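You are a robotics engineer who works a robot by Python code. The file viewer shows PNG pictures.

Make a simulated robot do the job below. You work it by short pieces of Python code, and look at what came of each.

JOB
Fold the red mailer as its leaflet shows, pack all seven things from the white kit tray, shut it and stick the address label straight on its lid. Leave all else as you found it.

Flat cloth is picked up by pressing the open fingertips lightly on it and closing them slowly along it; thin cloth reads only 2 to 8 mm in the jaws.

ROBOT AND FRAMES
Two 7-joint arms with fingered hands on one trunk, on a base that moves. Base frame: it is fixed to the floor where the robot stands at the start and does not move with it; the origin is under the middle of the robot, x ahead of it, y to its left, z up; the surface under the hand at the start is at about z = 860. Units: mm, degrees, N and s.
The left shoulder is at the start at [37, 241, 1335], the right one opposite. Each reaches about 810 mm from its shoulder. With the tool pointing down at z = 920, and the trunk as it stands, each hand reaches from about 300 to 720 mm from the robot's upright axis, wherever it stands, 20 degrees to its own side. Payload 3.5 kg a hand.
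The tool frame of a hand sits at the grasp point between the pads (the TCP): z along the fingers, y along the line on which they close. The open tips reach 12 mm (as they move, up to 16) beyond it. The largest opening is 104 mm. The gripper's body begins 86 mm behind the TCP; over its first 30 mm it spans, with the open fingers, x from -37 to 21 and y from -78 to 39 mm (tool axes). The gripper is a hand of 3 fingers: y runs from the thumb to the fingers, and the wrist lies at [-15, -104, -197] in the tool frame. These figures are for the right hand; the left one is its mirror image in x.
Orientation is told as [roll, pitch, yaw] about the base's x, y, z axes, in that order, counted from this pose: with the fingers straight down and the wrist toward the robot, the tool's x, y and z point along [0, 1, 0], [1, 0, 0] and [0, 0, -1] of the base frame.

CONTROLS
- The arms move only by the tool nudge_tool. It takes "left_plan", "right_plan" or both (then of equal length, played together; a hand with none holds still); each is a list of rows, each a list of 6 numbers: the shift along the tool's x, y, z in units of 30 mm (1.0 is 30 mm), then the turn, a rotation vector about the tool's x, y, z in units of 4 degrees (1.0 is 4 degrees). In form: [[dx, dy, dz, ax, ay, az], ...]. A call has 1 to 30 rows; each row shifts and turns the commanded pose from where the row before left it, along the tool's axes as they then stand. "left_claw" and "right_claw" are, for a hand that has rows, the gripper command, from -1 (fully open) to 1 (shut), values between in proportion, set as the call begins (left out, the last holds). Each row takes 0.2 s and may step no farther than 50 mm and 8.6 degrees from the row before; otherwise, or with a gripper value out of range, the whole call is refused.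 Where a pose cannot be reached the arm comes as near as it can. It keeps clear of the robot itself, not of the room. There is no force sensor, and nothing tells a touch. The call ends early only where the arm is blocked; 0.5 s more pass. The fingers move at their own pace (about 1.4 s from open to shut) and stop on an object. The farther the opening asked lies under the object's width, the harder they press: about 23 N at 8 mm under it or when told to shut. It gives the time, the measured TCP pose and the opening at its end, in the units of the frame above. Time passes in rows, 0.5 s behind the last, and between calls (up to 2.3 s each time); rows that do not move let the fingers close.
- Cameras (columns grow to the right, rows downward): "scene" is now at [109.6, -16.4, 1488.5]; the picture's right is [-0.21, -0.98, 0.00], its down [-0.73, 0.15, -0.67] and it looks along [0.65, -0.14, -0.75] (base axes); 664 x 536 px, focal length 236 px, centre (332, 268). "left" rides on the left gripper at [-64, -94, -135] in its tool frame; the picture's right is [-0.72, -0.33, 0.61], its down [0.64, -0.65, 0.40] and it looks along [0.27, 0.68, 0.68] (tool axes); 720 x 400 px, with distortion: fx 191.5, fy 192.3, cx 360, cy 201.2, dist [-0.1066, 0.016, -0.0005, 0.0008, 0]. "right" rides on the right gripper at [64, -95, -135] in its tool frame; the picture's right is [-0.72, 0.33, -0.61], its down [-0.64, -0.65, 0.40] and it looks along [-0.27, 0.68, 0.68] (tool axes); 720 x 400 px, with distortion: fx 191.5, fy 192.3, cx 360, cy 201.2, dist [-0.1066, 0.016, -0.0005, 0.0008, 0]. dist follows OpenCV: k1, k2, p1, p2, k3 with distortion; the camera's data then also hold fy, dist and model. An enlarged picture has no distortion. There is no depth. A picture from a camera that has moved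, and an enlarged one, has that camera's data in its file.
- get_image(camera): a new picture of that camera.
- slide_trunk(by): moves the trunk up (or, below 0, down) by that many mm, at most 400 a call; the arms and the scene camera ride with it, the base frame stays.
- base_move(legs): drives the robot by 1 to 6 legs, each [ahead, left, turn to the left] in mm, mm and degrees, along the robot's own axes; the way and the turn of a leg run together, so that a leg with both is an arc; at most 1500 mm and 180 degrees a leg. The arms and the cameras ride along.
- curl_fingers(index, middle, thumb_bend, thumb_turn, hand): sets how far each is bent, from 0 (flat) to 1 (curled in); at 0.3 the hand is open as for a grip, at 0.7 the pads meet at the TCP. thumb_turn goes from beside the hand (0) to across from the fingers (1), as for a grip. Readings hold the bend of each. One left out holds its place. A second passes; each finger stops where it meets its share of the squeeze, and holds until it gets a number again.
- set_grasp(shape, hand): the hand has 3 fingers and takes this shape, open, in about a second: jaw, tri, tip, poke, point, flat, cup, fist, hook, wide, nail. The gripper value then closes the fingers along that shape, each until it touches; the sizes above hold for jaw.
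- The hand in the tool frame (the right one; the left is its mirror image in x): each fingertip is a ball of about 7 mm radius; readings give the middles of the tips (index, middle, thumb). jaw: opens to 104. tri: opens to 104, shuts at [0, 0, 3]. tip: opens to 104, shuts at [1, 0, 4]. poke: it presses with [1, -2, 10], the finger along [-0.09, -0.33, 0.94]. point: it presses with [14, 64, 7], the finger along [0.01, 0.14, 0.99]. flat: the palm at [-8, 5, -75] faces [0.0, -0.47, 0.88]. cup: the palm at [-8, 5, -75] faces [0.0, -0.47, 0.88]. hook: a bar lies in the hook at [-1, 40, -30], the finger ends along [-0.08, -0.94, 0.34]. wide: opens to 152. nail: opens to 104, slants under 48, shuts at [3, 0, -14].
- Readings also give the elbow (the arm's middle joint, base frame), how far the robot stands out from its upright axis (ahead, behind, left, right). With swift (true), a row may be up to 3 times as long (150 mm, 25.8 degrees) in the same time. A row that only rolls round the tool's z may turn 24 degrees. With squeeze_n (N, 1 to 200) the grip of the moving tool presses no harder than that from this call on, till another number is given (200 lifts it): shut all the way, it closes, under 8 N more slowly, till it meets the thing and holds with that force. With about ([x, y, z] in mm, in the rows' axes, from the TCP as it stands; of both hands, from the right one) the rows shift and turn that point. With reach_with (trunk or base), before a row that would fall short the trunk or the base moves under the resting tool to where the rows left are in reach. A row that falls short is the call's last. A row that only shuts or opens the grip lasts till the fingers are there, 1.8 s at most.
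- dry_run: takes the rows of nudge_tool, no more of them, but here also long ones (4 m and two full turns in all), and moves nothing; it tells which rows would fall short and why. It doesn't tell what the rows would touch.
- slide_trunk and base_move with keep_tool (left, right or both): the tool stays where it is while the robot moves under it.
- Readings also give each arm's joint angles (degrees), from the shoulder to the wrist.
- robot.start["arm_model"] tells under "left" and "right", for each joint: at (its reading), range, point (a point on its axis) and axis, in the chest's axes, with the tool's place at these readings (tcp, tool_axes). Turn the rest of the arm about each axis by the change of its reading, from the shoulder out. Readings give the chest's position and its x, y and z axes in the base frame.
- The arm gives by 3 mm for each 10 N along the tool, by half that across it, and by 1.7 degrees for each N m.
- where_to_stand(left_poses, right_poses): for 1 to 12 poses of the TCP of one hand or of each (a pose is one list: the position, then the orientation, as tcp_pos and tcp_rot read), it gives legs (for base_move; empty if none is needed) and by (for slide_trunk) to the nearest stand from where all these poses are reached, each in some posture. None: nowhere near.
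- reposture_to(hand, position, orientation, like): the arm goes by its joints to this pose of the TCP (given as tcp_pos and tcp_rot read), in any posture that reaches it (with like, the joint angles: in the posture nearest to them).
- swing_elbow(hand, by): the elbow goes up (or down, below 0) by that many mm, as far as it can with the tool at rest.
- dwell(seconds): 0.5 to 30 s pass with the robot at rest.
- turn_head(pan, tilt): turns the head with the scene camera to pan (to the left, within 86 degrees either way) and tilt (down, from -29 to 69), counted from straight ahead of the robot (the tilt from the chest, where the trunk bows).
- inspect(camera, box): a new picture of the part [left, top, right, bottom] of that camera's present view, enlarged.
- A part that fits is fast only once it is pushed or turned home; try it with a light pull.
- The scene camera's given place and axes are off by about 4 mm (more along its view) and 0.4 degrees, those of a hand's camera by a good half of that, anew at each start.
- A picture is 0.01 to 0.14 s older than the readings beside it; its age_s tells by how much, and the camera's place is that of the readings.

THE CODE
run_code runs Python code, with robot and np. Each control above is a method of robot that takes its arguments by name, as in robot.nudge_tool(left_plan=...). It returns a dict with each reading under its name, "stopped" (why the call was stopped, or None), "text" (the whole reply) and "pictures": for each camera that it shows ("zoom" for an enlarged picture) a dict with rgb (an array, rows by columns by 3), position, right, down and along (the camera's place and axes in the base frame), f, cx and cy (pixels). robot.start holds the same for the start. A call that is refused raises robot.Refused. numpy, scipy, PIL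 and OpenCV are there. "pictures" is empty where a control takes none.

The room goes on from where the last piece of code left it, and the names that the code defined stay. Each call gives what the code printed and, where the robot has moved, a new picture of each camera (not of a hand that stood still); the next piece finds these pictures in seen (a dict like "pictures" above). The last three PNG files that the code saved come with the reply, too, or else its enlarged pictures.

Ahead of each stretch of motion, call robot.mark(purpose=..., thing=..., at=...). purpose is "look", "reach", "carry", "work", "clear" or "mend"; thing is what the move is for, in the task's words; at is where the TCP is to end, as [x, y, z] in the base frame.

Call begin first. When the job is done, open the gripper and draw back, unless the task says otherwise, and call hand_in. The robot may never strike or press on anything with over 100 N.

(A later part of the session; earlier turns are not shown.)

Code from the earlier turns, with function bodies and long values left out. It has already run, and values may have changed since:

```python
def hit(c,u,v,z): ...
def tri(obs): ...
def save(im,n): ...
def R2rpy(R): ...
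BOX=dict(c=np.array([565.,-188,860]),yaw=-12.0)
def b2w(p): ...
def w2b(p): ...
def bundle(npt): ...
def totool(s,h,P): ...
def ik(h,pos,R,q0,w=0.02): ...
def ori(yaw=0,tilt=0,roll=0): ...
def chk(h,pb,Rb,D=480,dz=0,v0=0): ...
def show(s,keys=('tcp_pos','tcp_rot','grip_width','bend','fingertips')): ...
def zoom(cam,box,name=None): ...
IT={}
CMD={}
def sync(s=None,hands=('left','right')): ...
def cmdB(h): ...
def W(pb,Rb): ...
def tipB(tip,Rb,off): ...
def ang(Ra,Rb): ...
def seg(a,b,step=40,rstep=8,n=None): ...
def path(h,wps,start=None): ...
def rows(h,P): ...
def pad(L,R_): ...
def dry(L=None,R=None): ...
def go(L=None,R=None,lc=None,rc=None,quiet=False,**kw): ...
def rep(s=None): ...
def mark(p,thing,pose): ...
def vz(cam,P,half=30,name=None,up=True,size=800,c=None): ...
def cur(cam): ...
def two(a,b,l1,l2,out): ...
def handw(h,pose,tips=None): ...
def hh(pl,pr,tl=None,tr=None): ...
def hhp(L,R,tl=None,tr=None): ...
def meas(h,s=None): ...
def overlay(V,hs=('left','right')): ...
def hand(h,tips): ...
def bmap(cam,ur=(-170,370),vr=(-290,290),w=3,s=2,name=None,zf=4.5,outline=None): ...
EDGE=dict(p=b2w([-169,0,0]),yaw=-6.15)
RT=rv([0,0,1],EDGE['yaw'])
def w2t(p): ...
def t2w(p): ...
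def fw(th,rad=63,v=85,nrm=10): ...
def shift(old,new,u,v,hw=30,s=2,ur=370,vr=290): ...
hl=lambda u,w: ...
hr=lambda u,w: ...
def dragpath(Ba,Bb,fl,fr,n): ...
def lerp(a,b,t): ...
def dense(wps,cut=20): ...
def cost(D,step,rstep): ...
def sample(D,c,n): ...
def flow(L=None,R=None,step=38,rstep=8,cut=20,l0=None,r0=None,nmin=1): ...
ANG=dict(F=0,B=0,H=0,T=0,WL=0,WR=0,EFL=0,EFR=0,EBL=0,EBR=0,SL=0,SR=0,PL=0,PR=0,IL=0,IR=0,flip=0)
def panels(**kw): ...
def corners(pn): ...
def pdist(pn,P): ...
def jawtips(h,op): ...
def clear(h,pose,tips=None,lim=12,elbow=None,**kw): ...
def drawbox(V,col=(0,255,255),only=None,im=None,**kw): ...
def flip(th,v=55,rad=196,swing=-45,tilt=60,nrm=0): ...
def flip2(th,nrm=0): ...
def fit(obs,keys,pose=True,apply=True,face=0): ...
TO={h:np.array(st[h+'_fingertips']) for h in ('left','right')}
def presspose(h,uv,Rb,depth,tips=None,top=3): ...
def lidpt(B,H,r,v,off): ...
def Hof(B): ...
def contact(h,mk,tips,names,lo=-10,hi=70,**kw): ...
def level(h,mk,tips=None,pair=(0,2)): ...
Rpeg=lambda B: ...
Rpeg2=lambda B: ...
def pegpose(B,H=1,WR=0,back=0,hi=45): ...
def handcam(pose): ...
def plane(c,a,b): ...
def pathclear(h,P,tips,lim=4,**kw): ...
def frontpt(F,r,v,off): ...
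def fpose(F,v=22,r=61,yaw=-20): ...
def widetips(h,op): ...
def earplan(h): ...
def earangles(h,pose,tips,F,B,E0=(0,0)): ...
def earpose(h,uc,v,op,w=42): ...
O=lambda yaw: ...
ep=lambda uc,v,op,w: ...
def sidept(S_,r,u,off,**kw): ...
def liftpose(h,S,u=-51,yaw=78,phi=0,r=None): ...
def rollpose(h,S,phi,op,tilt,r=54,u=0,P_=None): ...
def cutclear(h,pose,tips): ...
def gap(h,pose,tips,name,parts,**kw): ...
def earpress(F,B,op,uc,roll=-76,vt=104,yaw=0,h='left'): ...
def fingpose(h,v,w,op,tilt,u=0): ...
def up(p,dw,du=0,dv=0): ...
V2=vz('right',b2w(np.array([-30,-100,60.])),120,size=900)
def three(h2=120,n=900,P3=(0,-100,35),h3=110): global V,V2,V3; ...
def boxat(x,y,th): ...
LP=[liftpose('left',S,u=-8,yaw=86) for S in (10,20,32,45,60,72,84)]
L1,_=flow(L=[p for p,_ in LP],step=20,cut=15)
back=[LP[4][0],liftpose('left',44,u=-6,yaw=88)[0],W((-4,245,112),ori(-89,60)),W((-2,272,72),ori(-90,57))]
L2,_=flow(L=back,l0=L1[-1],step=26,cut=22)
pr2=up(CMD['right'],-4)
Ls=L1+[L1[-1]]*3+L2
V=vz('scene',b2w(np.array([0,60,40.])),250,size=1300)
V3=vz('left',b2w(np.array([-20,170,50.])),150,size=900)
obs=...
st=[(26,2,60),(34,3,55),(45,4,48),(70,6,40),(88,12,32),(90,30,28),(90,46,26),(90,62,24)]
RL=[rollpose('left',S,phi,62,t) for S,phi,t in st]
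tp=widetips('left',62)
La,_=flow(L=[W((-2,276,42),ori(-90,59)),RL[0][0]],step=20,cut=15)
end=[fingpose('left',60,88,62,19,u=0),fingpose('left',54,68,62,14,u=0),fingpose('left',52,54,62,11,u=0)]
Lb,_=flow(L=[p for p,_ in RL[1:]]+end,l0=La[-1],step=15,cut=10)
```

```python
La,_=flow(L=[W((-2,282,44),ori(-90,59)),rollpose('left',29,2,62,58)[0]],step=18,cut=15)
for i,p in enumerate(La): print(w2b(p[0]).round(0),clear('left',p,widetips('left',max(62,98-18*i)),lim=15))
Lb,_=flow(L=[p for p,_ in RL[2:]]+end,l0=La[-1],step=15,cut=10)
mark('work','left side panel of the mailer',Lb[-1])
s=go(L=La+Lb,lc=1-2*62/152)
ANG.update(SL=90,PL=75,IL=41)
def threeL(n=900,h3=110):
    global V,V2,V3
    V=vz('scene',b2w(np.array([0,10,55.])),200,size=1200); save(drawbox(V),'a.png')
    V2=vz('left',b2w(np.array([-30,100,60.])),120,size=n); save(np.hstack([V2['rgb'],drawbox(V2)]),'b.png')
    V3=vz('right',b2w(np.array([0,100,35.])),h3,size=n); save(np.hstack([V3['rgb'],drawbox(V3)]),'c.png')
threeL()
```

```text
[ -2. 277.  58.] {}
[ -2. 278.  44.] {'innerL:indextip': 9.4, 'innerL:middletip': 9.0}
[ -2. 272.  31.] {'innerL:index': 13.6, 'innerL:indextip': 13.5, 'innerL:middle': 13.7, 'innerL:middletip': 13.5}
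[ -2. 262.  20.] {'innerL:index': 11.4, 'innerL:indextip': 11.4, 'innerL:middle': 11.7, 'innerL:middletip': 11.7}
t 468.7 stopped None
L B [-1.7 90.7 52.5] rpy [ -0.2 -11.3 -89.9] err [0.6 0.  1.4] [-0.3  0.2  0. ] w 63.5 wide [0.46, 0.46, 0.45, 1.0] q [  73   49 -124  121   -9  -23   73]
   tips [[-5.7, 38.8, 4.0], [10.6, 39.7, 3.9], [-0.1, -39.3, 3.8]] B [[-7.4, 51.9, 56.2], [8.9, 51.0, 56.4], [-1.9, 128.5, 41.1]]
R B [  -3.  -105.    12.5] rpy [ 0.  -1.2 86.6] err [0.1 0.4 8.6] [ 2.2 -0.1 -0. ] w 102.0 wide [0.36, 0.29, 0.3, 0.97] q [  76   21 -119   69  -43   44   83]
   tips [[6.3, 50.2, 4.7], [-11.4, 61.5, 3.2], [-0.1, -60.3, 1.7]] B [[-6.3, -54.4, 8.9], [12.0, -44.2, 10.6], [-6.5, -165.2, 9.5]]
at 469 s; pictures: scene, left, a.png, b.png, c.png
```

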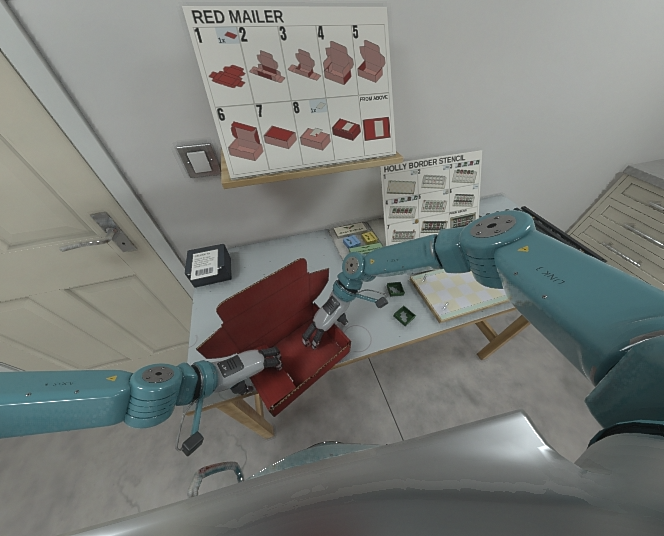

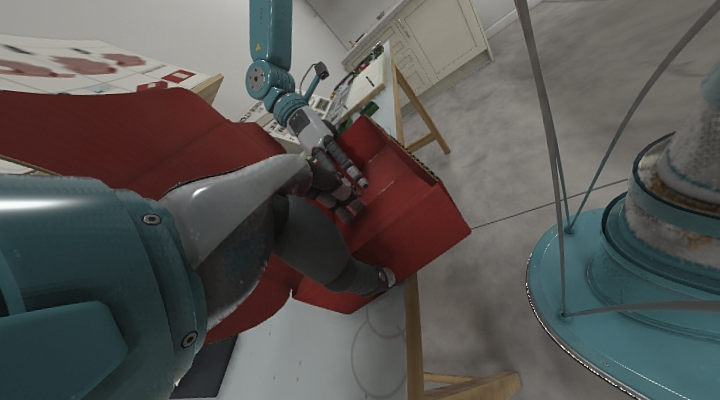

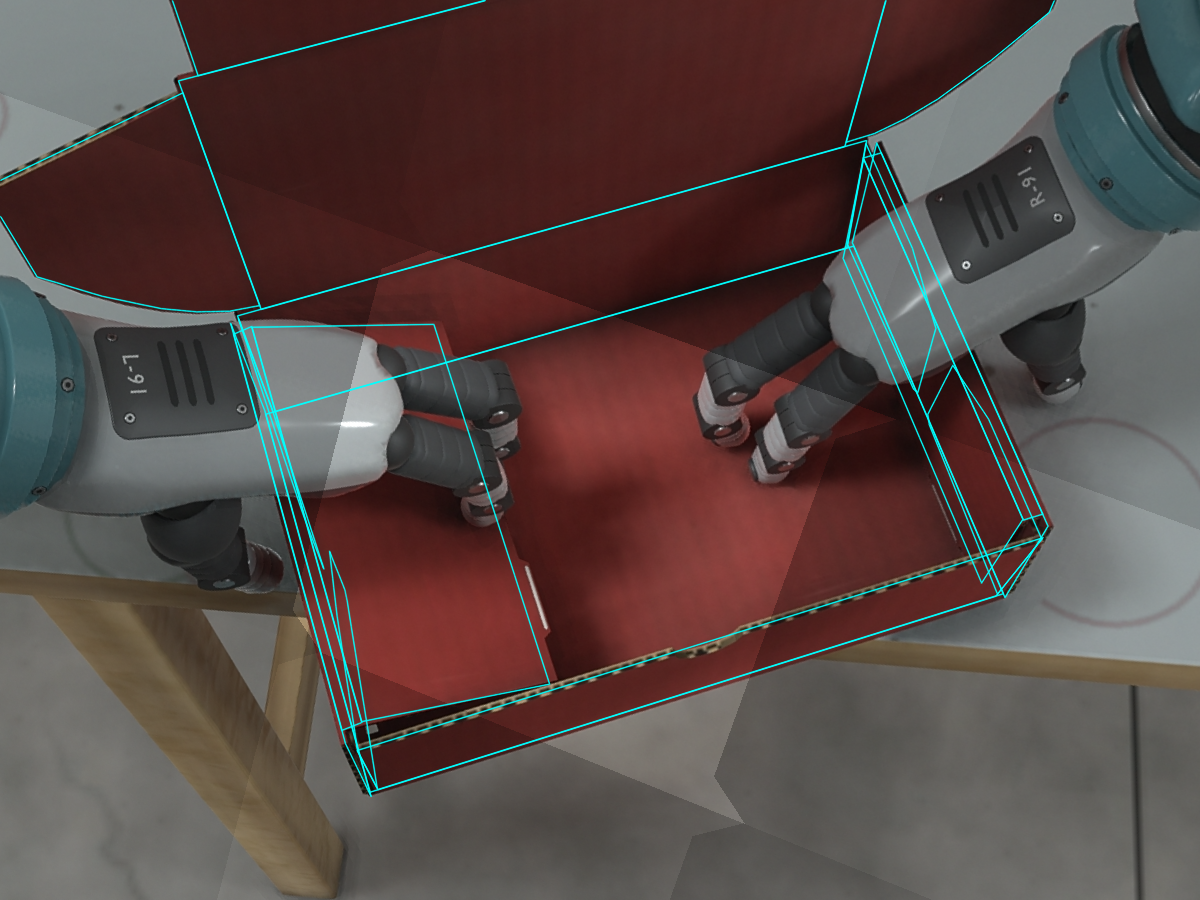

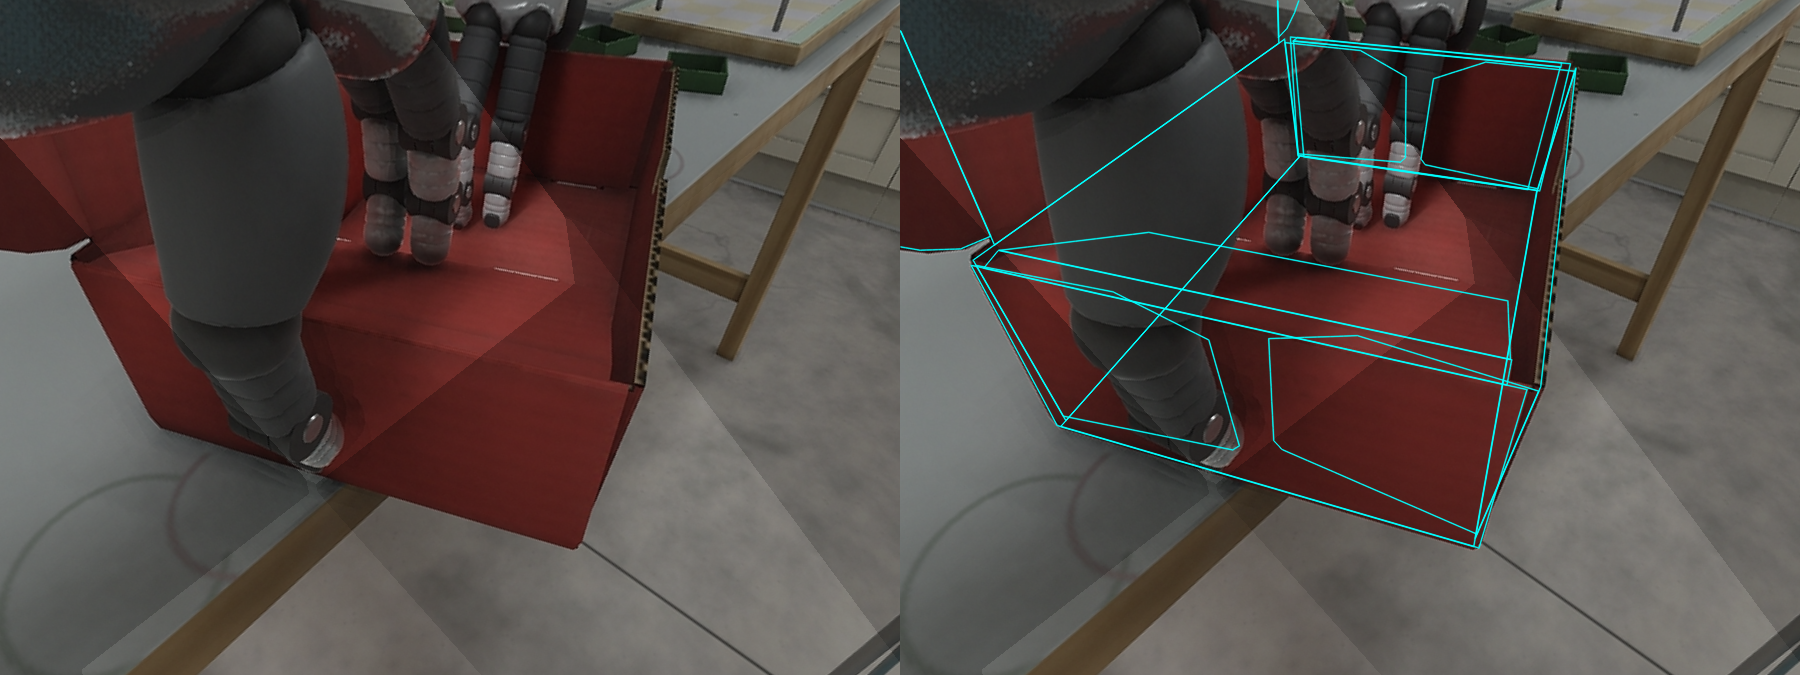

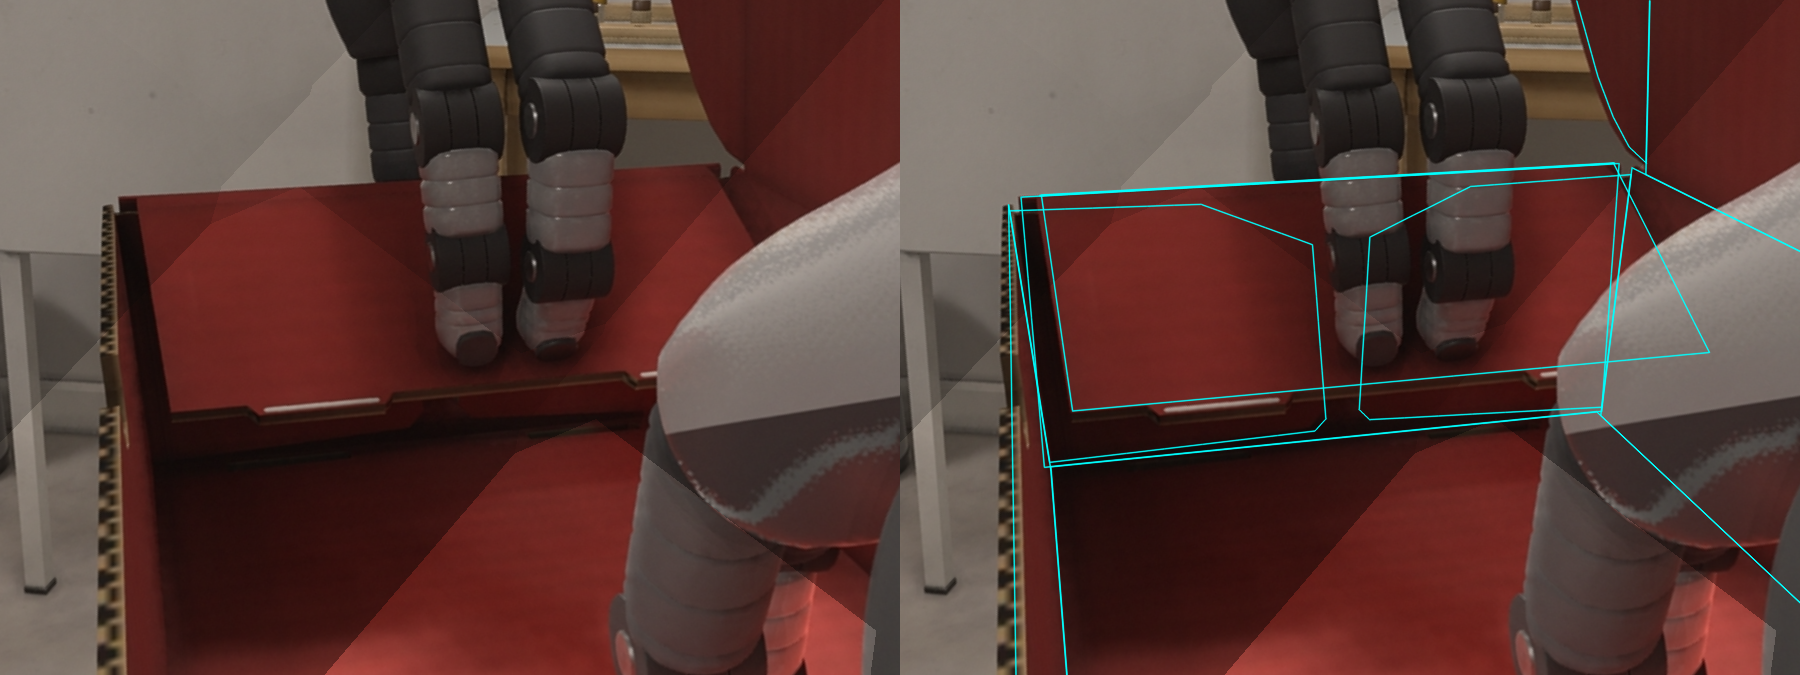

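```python
La,_=flow(L=[W((-1,100,39),ori(-90,4)),W((-1,110,31),ori(-90,0))],step=4.5,cut=8)
Lb,_=flow(L=[W((-1,120,29),ori(-90,0))],l0=La[-1],step=1.0)
Ls=La+[La[-1]]*5+Lb+[Lb[-1]]*4; print(len(Ls))
mark('work','left inner side panel, tabs into the floor slots',Ls[-1])
s=go(L=Ls,lc=1)
ANG.update(SL=90,PL=90,IL=90,EFL=90,EBL=90)
threeL(h3=95)
```

```text
27
t 475.2 stopped None
L B [  0.5 120.   28.2] rpy [  0.   -0.1 -89.6] err [ 1.5 -0.  -0.8] [-0.1 -0.   0.4] w 24.6 wide [0.53, 0.53, 0.75, 1.0] q [  78   45 -130  120    8  -28   63]
   tips [[-6.4, 29.8, 3.5], [10.8, 29.0, 2.7], [1.5, -1.5, 0.9]] B [[-5.7, 90.1, 24.8], [11.5, 91.0, 25.6], [2.0, 121.5, 27.3]]
R B [  -2.9 -105.3   12.5] rpy [ 0.  -1.2 86.6] err [0.2 0.2 8.6] [ 2.2 -0.1 -0. ] w 102.8 wide [0.36, 0.29, 0.3, 0.97] q [  76   21 -119   69  -43   44   83]
   tips [[6.3, 50.2, 4.7], [-11.4, 61.5, 3.2], [-0.1, -60.3, 1.7]] B [[-6.2, -54.7, 8.9], [12.2, -44.5, 10.6], [-6.4, -165.4, 9.5]]
at 476 s; pictures: scene, left, a.png, b.png, c.png
```

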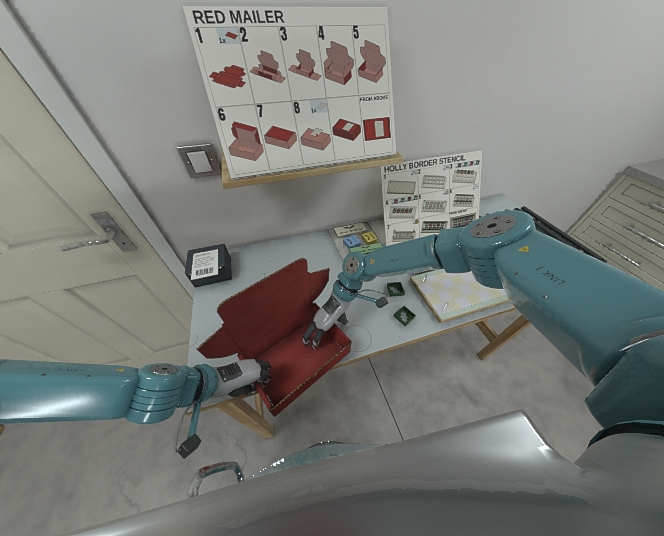

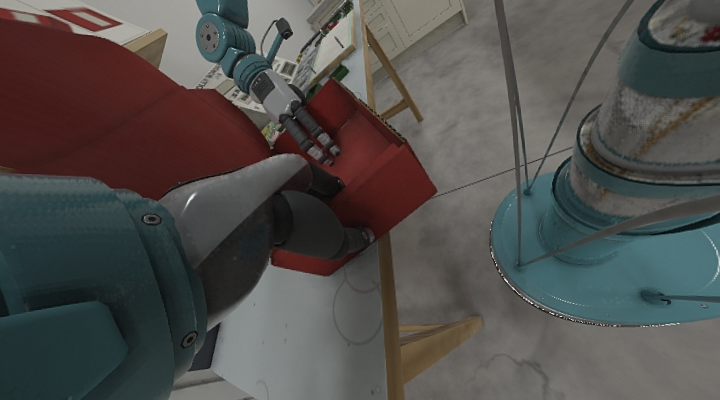

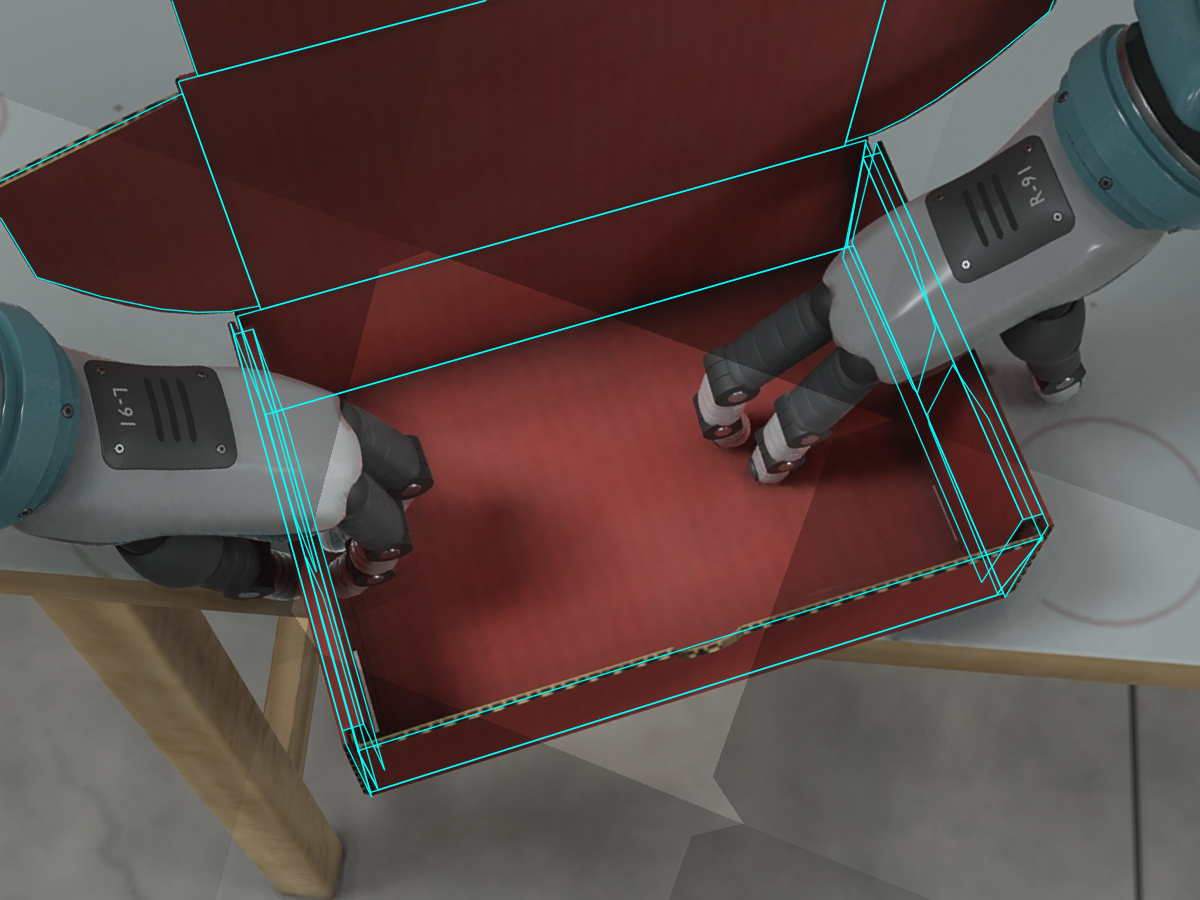

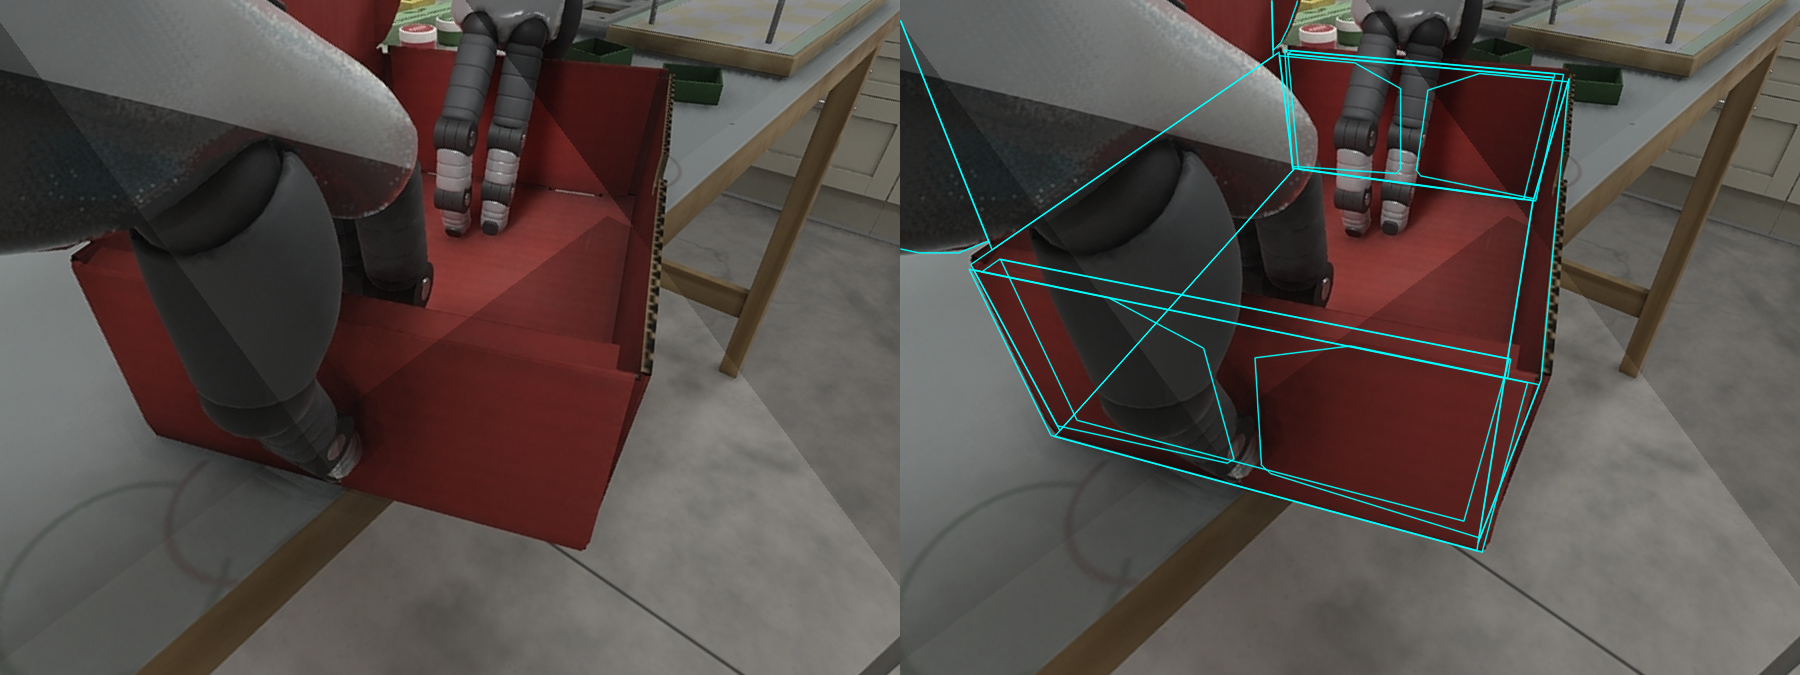

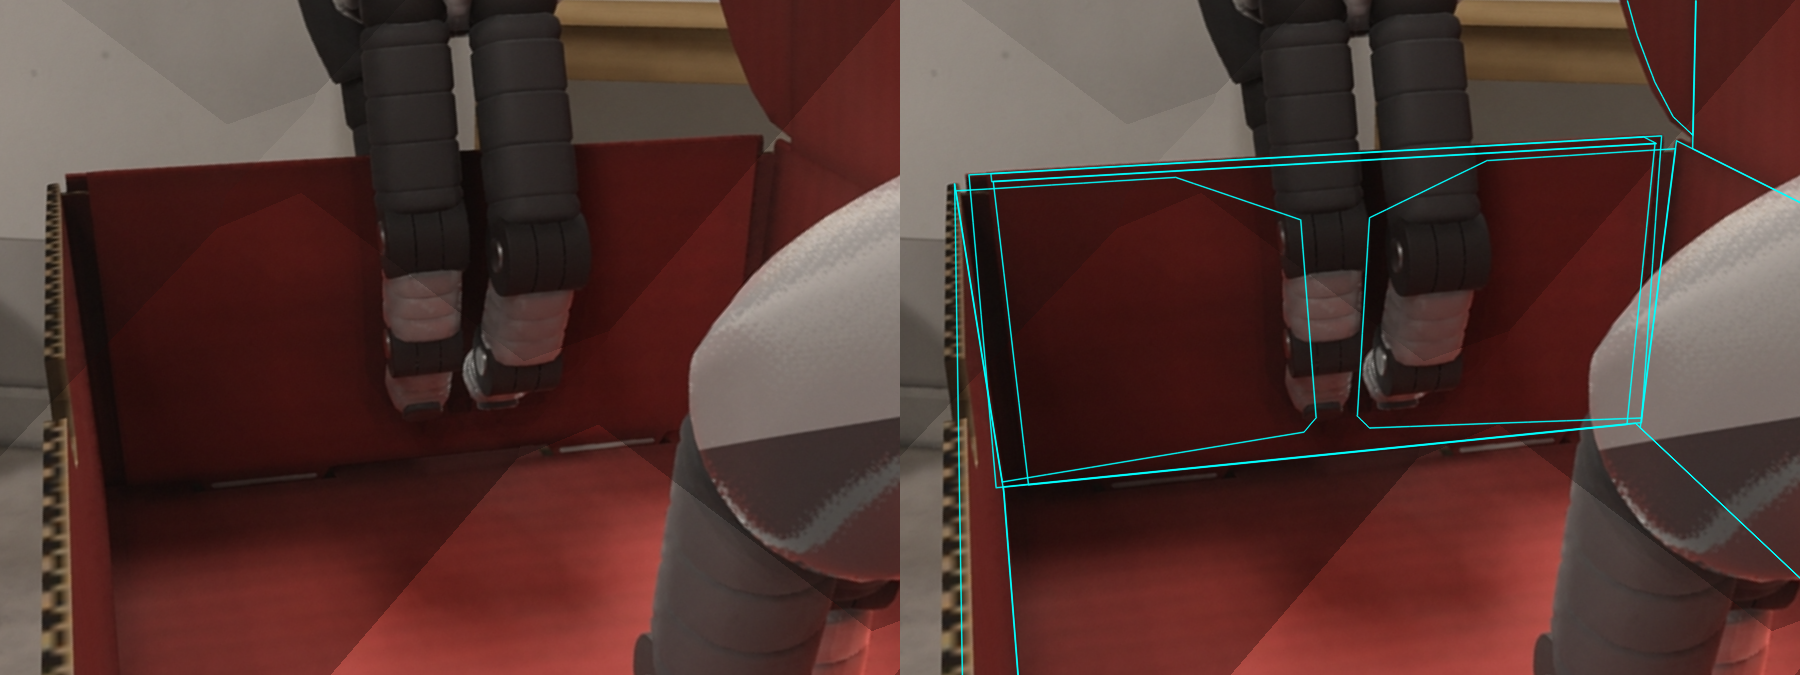

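```python
Va=vz('right',b2w(np.array([-40,107,4.])),26,size=900); Vb=vz('right',b2w(np.array([40,107,4.])),26,size=900)
Vc=vz('scene',b2w(np.array([-40,107,4.])),40,size=900); Vd=vz('left',b2w(np.array([-40,-107,4.])),36,size=900)
br=lambda im: np.clip(255*(im/255.)**0.65,0,255).astype(np.uint8)
save(br(np.vstack([np.hstack([Va['rgb'],Vb['rgb']]),np.hstack([Vc['rgb'],Vd['rgb']])])),'a.png')
print(IT)
```

```text
{'stencils': array([[ 889.5, -443. ,  878.2],
       [ 875.3, -567.3,  878.2],
       [ 826.3, -561.6,  878.2],
       [ 838.3, -436.5,  878.2]]), 'tape': array([[ 807.6, -444.4,  883.8],
       [ 811.9, -496.5,  883.8],
       [ 763.6, -498.9,  883.8],
       [ 759.5, -448. ,  883.8]]), 'daubers': array([[ 806.5, -525.1,  882.4],
       [ 805.9, -571.1,  882.4],
       [ 757.1, -570.7,  882.4],
       [ 757.4, -524.5,  882.4]]), 'brushes': array([[ 753.3, -444.5,  881.2],
       [ 733.7, -567.7,  881.2],
       [ 700.3, -563.1,  881.2],
       [ 720. , -440.1,  881.2]]), 'red': array([ 679.6, -431.7,  887.1]), 'green': array([ 674.7, -483.5,  886.7]), 'brown': array([ 667.6, -538.1,  886.8])}
at 476 s; pictures: a.png
```

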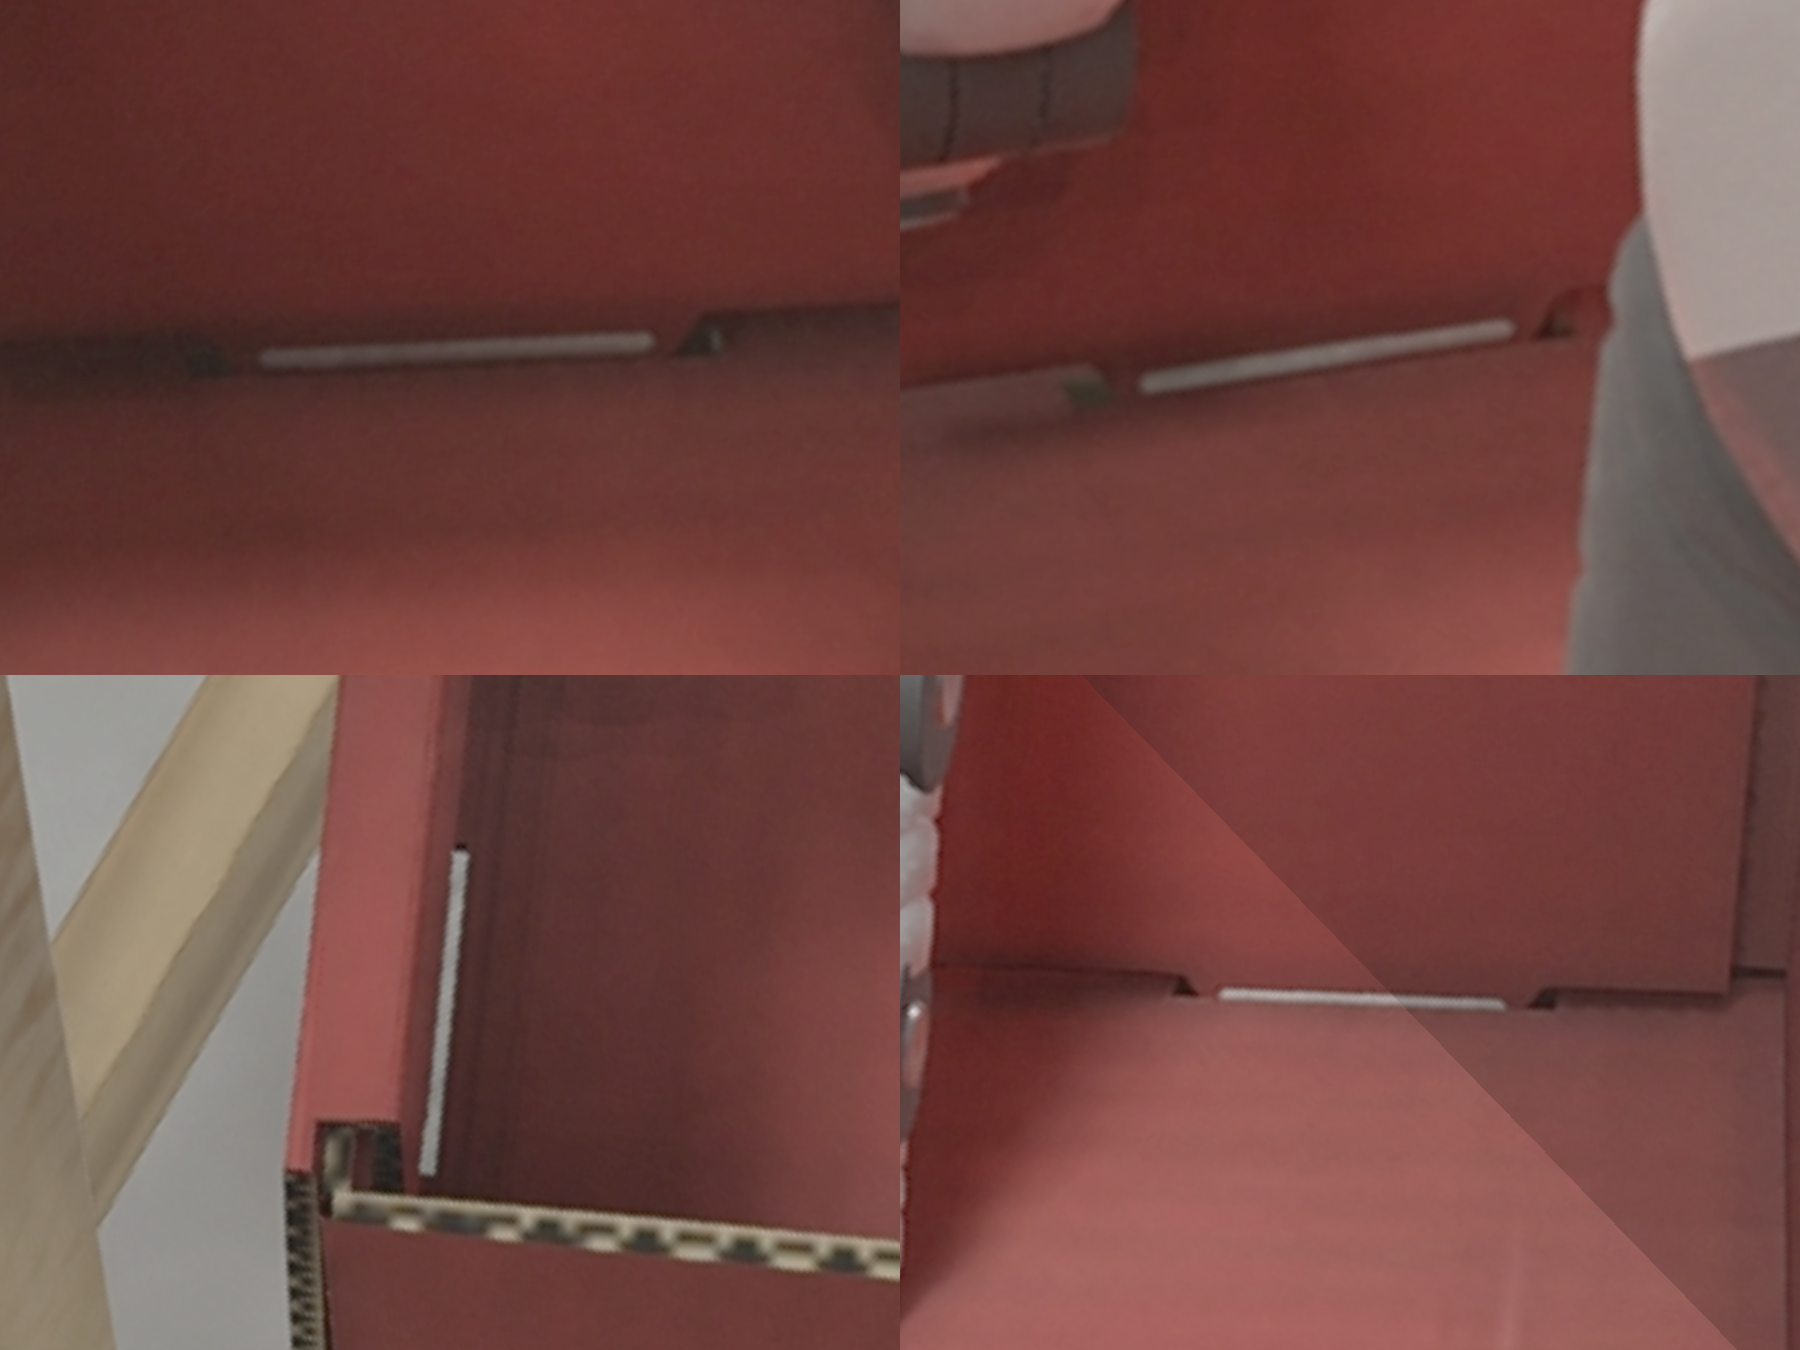

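```python
print(EDGE, w2t(np.array([96.7,-87,860])), {k:w2t(np.atleast_2d(v)).mean(0).round(0).tolist() for k,v in IT.items()})
Vs=vz('scene',np.array([830,-300,1000.]),480,size=1500); save(Vs['rgb'],'a.png')
Vl=vz('left',np.array([830,-350,1150.]),420,size=1100); Vr=vz('right',np.array([800,30,950.]),200,size=1100); save(np.hstack([Vl['rgb'],Vr['rgb']]),'b.png')
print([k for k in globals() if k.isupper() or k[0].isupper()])
```

```text
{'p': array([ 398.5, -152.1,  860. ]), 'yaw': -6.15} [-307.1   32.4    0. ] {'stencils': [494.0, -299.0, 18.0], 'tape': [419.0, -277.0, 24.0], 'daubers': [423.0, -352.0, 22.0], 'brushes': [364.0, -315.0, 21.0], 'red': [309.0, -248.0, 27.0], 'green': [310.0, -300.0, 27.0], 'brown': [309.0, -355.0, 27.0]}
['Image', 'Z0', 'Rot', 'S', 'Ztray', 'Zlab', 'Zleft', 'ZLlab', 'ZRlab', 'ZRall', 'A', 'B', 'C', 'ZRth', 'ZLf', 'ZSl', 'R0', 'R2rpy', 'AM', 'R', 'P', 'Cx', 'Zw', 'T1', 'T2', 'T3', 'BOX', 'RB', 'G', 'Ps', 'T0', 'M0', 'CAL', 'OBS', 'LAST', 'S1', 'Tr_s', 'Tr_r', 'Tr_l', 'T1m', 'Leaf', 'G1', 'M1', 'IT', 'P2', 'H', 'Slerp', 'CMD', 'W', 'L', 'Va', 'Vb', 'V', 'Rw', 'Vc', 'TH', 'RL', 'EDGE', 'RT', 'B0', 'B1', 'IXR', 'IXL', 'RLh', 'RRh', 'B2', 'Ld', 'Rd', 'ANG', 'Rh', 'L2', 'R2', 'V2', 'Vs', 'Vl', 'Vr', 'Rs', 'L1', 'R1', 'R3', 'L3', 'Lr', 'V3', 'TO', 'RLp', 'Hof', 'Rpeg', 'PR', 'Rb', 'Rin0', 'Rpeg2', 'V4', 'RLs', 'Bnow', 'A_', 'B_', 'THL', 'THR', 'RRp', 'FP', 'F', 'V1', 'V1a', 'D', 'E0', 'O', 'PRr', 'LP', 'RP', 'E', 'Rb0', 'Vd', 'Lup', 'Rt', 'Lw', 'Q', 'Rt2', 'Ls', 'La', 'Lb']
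at 476 s; pictures: a.png
```

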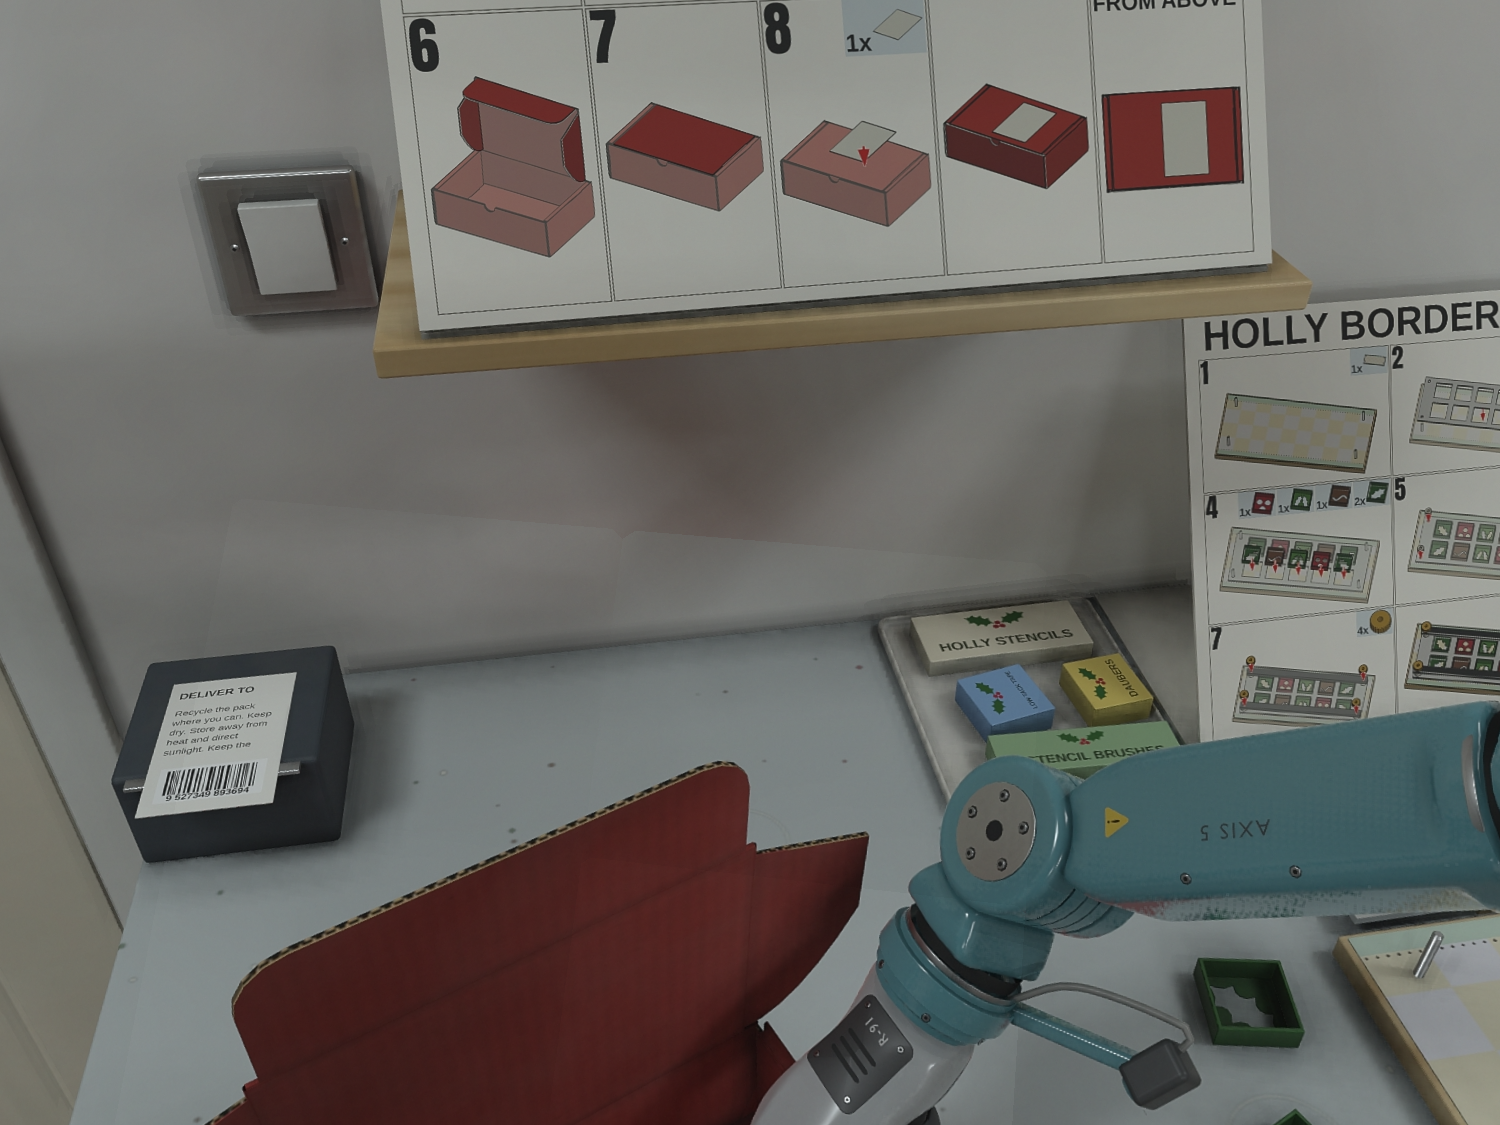

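```python
print(Vl['rgb'].shape,Vr['rgb'].shape)
save(Vl['rgb'],'d.png'); save(Vr['rgb'],'e.png')
print('back edge',[w2t(hit(Vs,*p,860)).round(0) for p in ((360,672),(600,645),(870,618),(1170,584))])
print('tray',[w2t(hit(Vs,*p,868)).round(0) for p in ((877,622),(1094,598),(945,800))])
print('disp bottom',[w2t(hit(Vs,*p,860)).round(0) for p in ((146,861),(341,840))])
print('cutter',[w2t(hit(Vs,*p,880)).round(0) for p in ((1195,959),(1280,960),(1303,1033),(1212,1033))])
```

```text
(825, 1100, 3) (825, 1100, 3)
back edge [array([544., 175.,   0.]), array([546.,  -2.,   0.]), array([ 545., -212.,    0.]), array([ 549., -460.,    0.])]
tray [array([ 530., -213.,    8.]), array([ 531., -388.,    8.]), array([ 344., -213.,    8.])]
disp bottom [array([382., 293.,   0.]), array([380., 174.,   0.])]
cutter [array([ 195., -314.,   20.]), array([ 186., -361.,   20.]), array([ 141., -350.,   20.]), array([ 149., -302.,   20.])]
at 476 s; pictures: d.png, e.png
```

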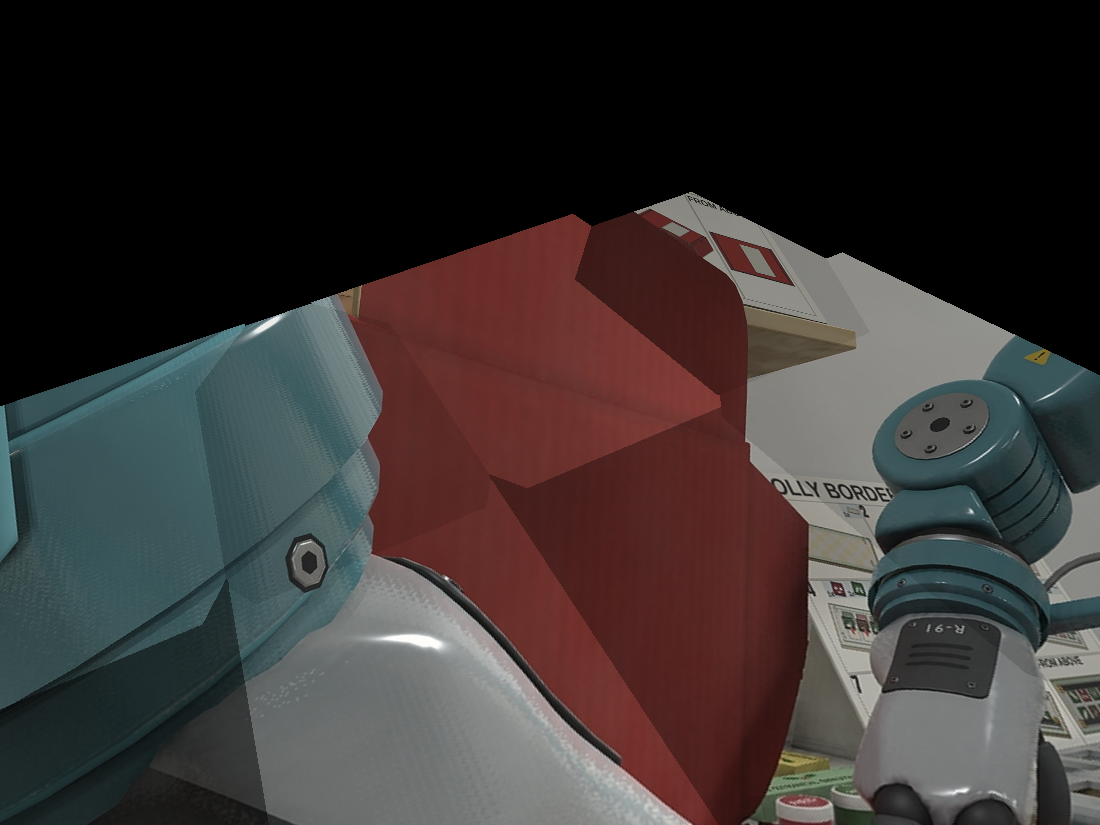

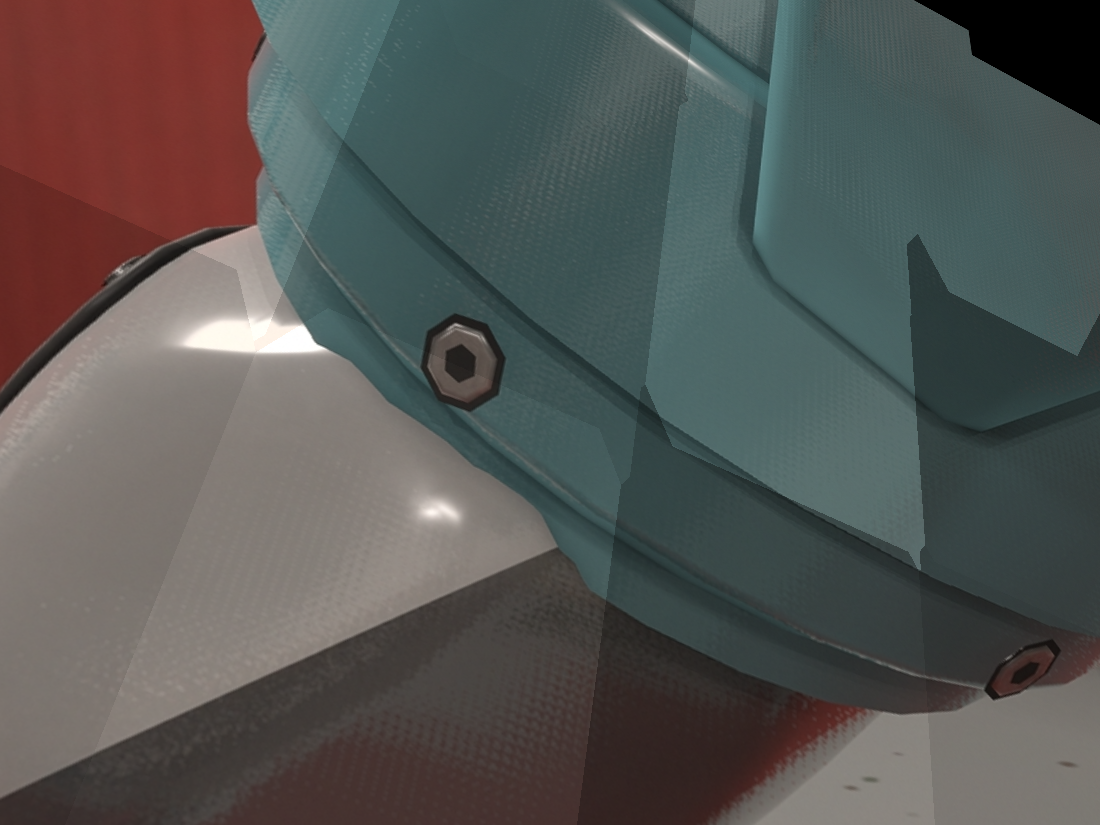

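```python
def T3d(*obs):
    r=tri(list(obs)); return r[0] if isinstance(r,tuple) else r
print(tri([(Vs,1310,282),(Vl,856,331)]))
sh=T3d((Vs,1310,282),(Vl,856,331)); print('shelf corner',w2t(sh),'bottom',w2t(T3d((Vs,1310,303),(Vl,856,346))),'left',w2t(hit(Vs,374,352,sh[2])),w2t(hit(Vs,398,192,sh[2])))
print('leaflet 2',w2t(T3d((Vs,1398,358),(Vl,863,512))))
def WT(p,R=np.eye(3)): return (t2w(np.array(p,float)),RT@R)
def P6(p): return [float(x) for x in np.r_[p[0],R2rpy(p[1])]]
rp=[WT((494,-299,12),ori(0,6)),WT((309,-355,18),ori(0,0)),WT((245,45,15),ori(0,5)),WT((190,70,20),ori(0,5)),WT((190,-60,120),ori(0,5))]
lp=[WT((355,236,76),ori(0,62)),WT((190,-10,90),ori(0,55)),WT((230,130,160),ori(-30,30))]
r=robot.where_to_stand(left_poses=[P6(p) for p in lp],right_poses=[P6(p) for p in rp]); print(r['text'])
```

```text
(array([ 694. , -552.8, 1220.4]), [1.2, 1.2])
shelf corner [ 336.7 -366.8  360.4] bottom [ 339.  -370.2  348.5] left [336.2  89.  360.4] [537.8  89.6 360.4]
leaflet 2 [ 477.1 -539.9  232.6]
legs: [[75.0, -150.0, 0.0], [0.0, 0.0, 30.0]]
by: -200.0
at 476 s; pictures: scene
```

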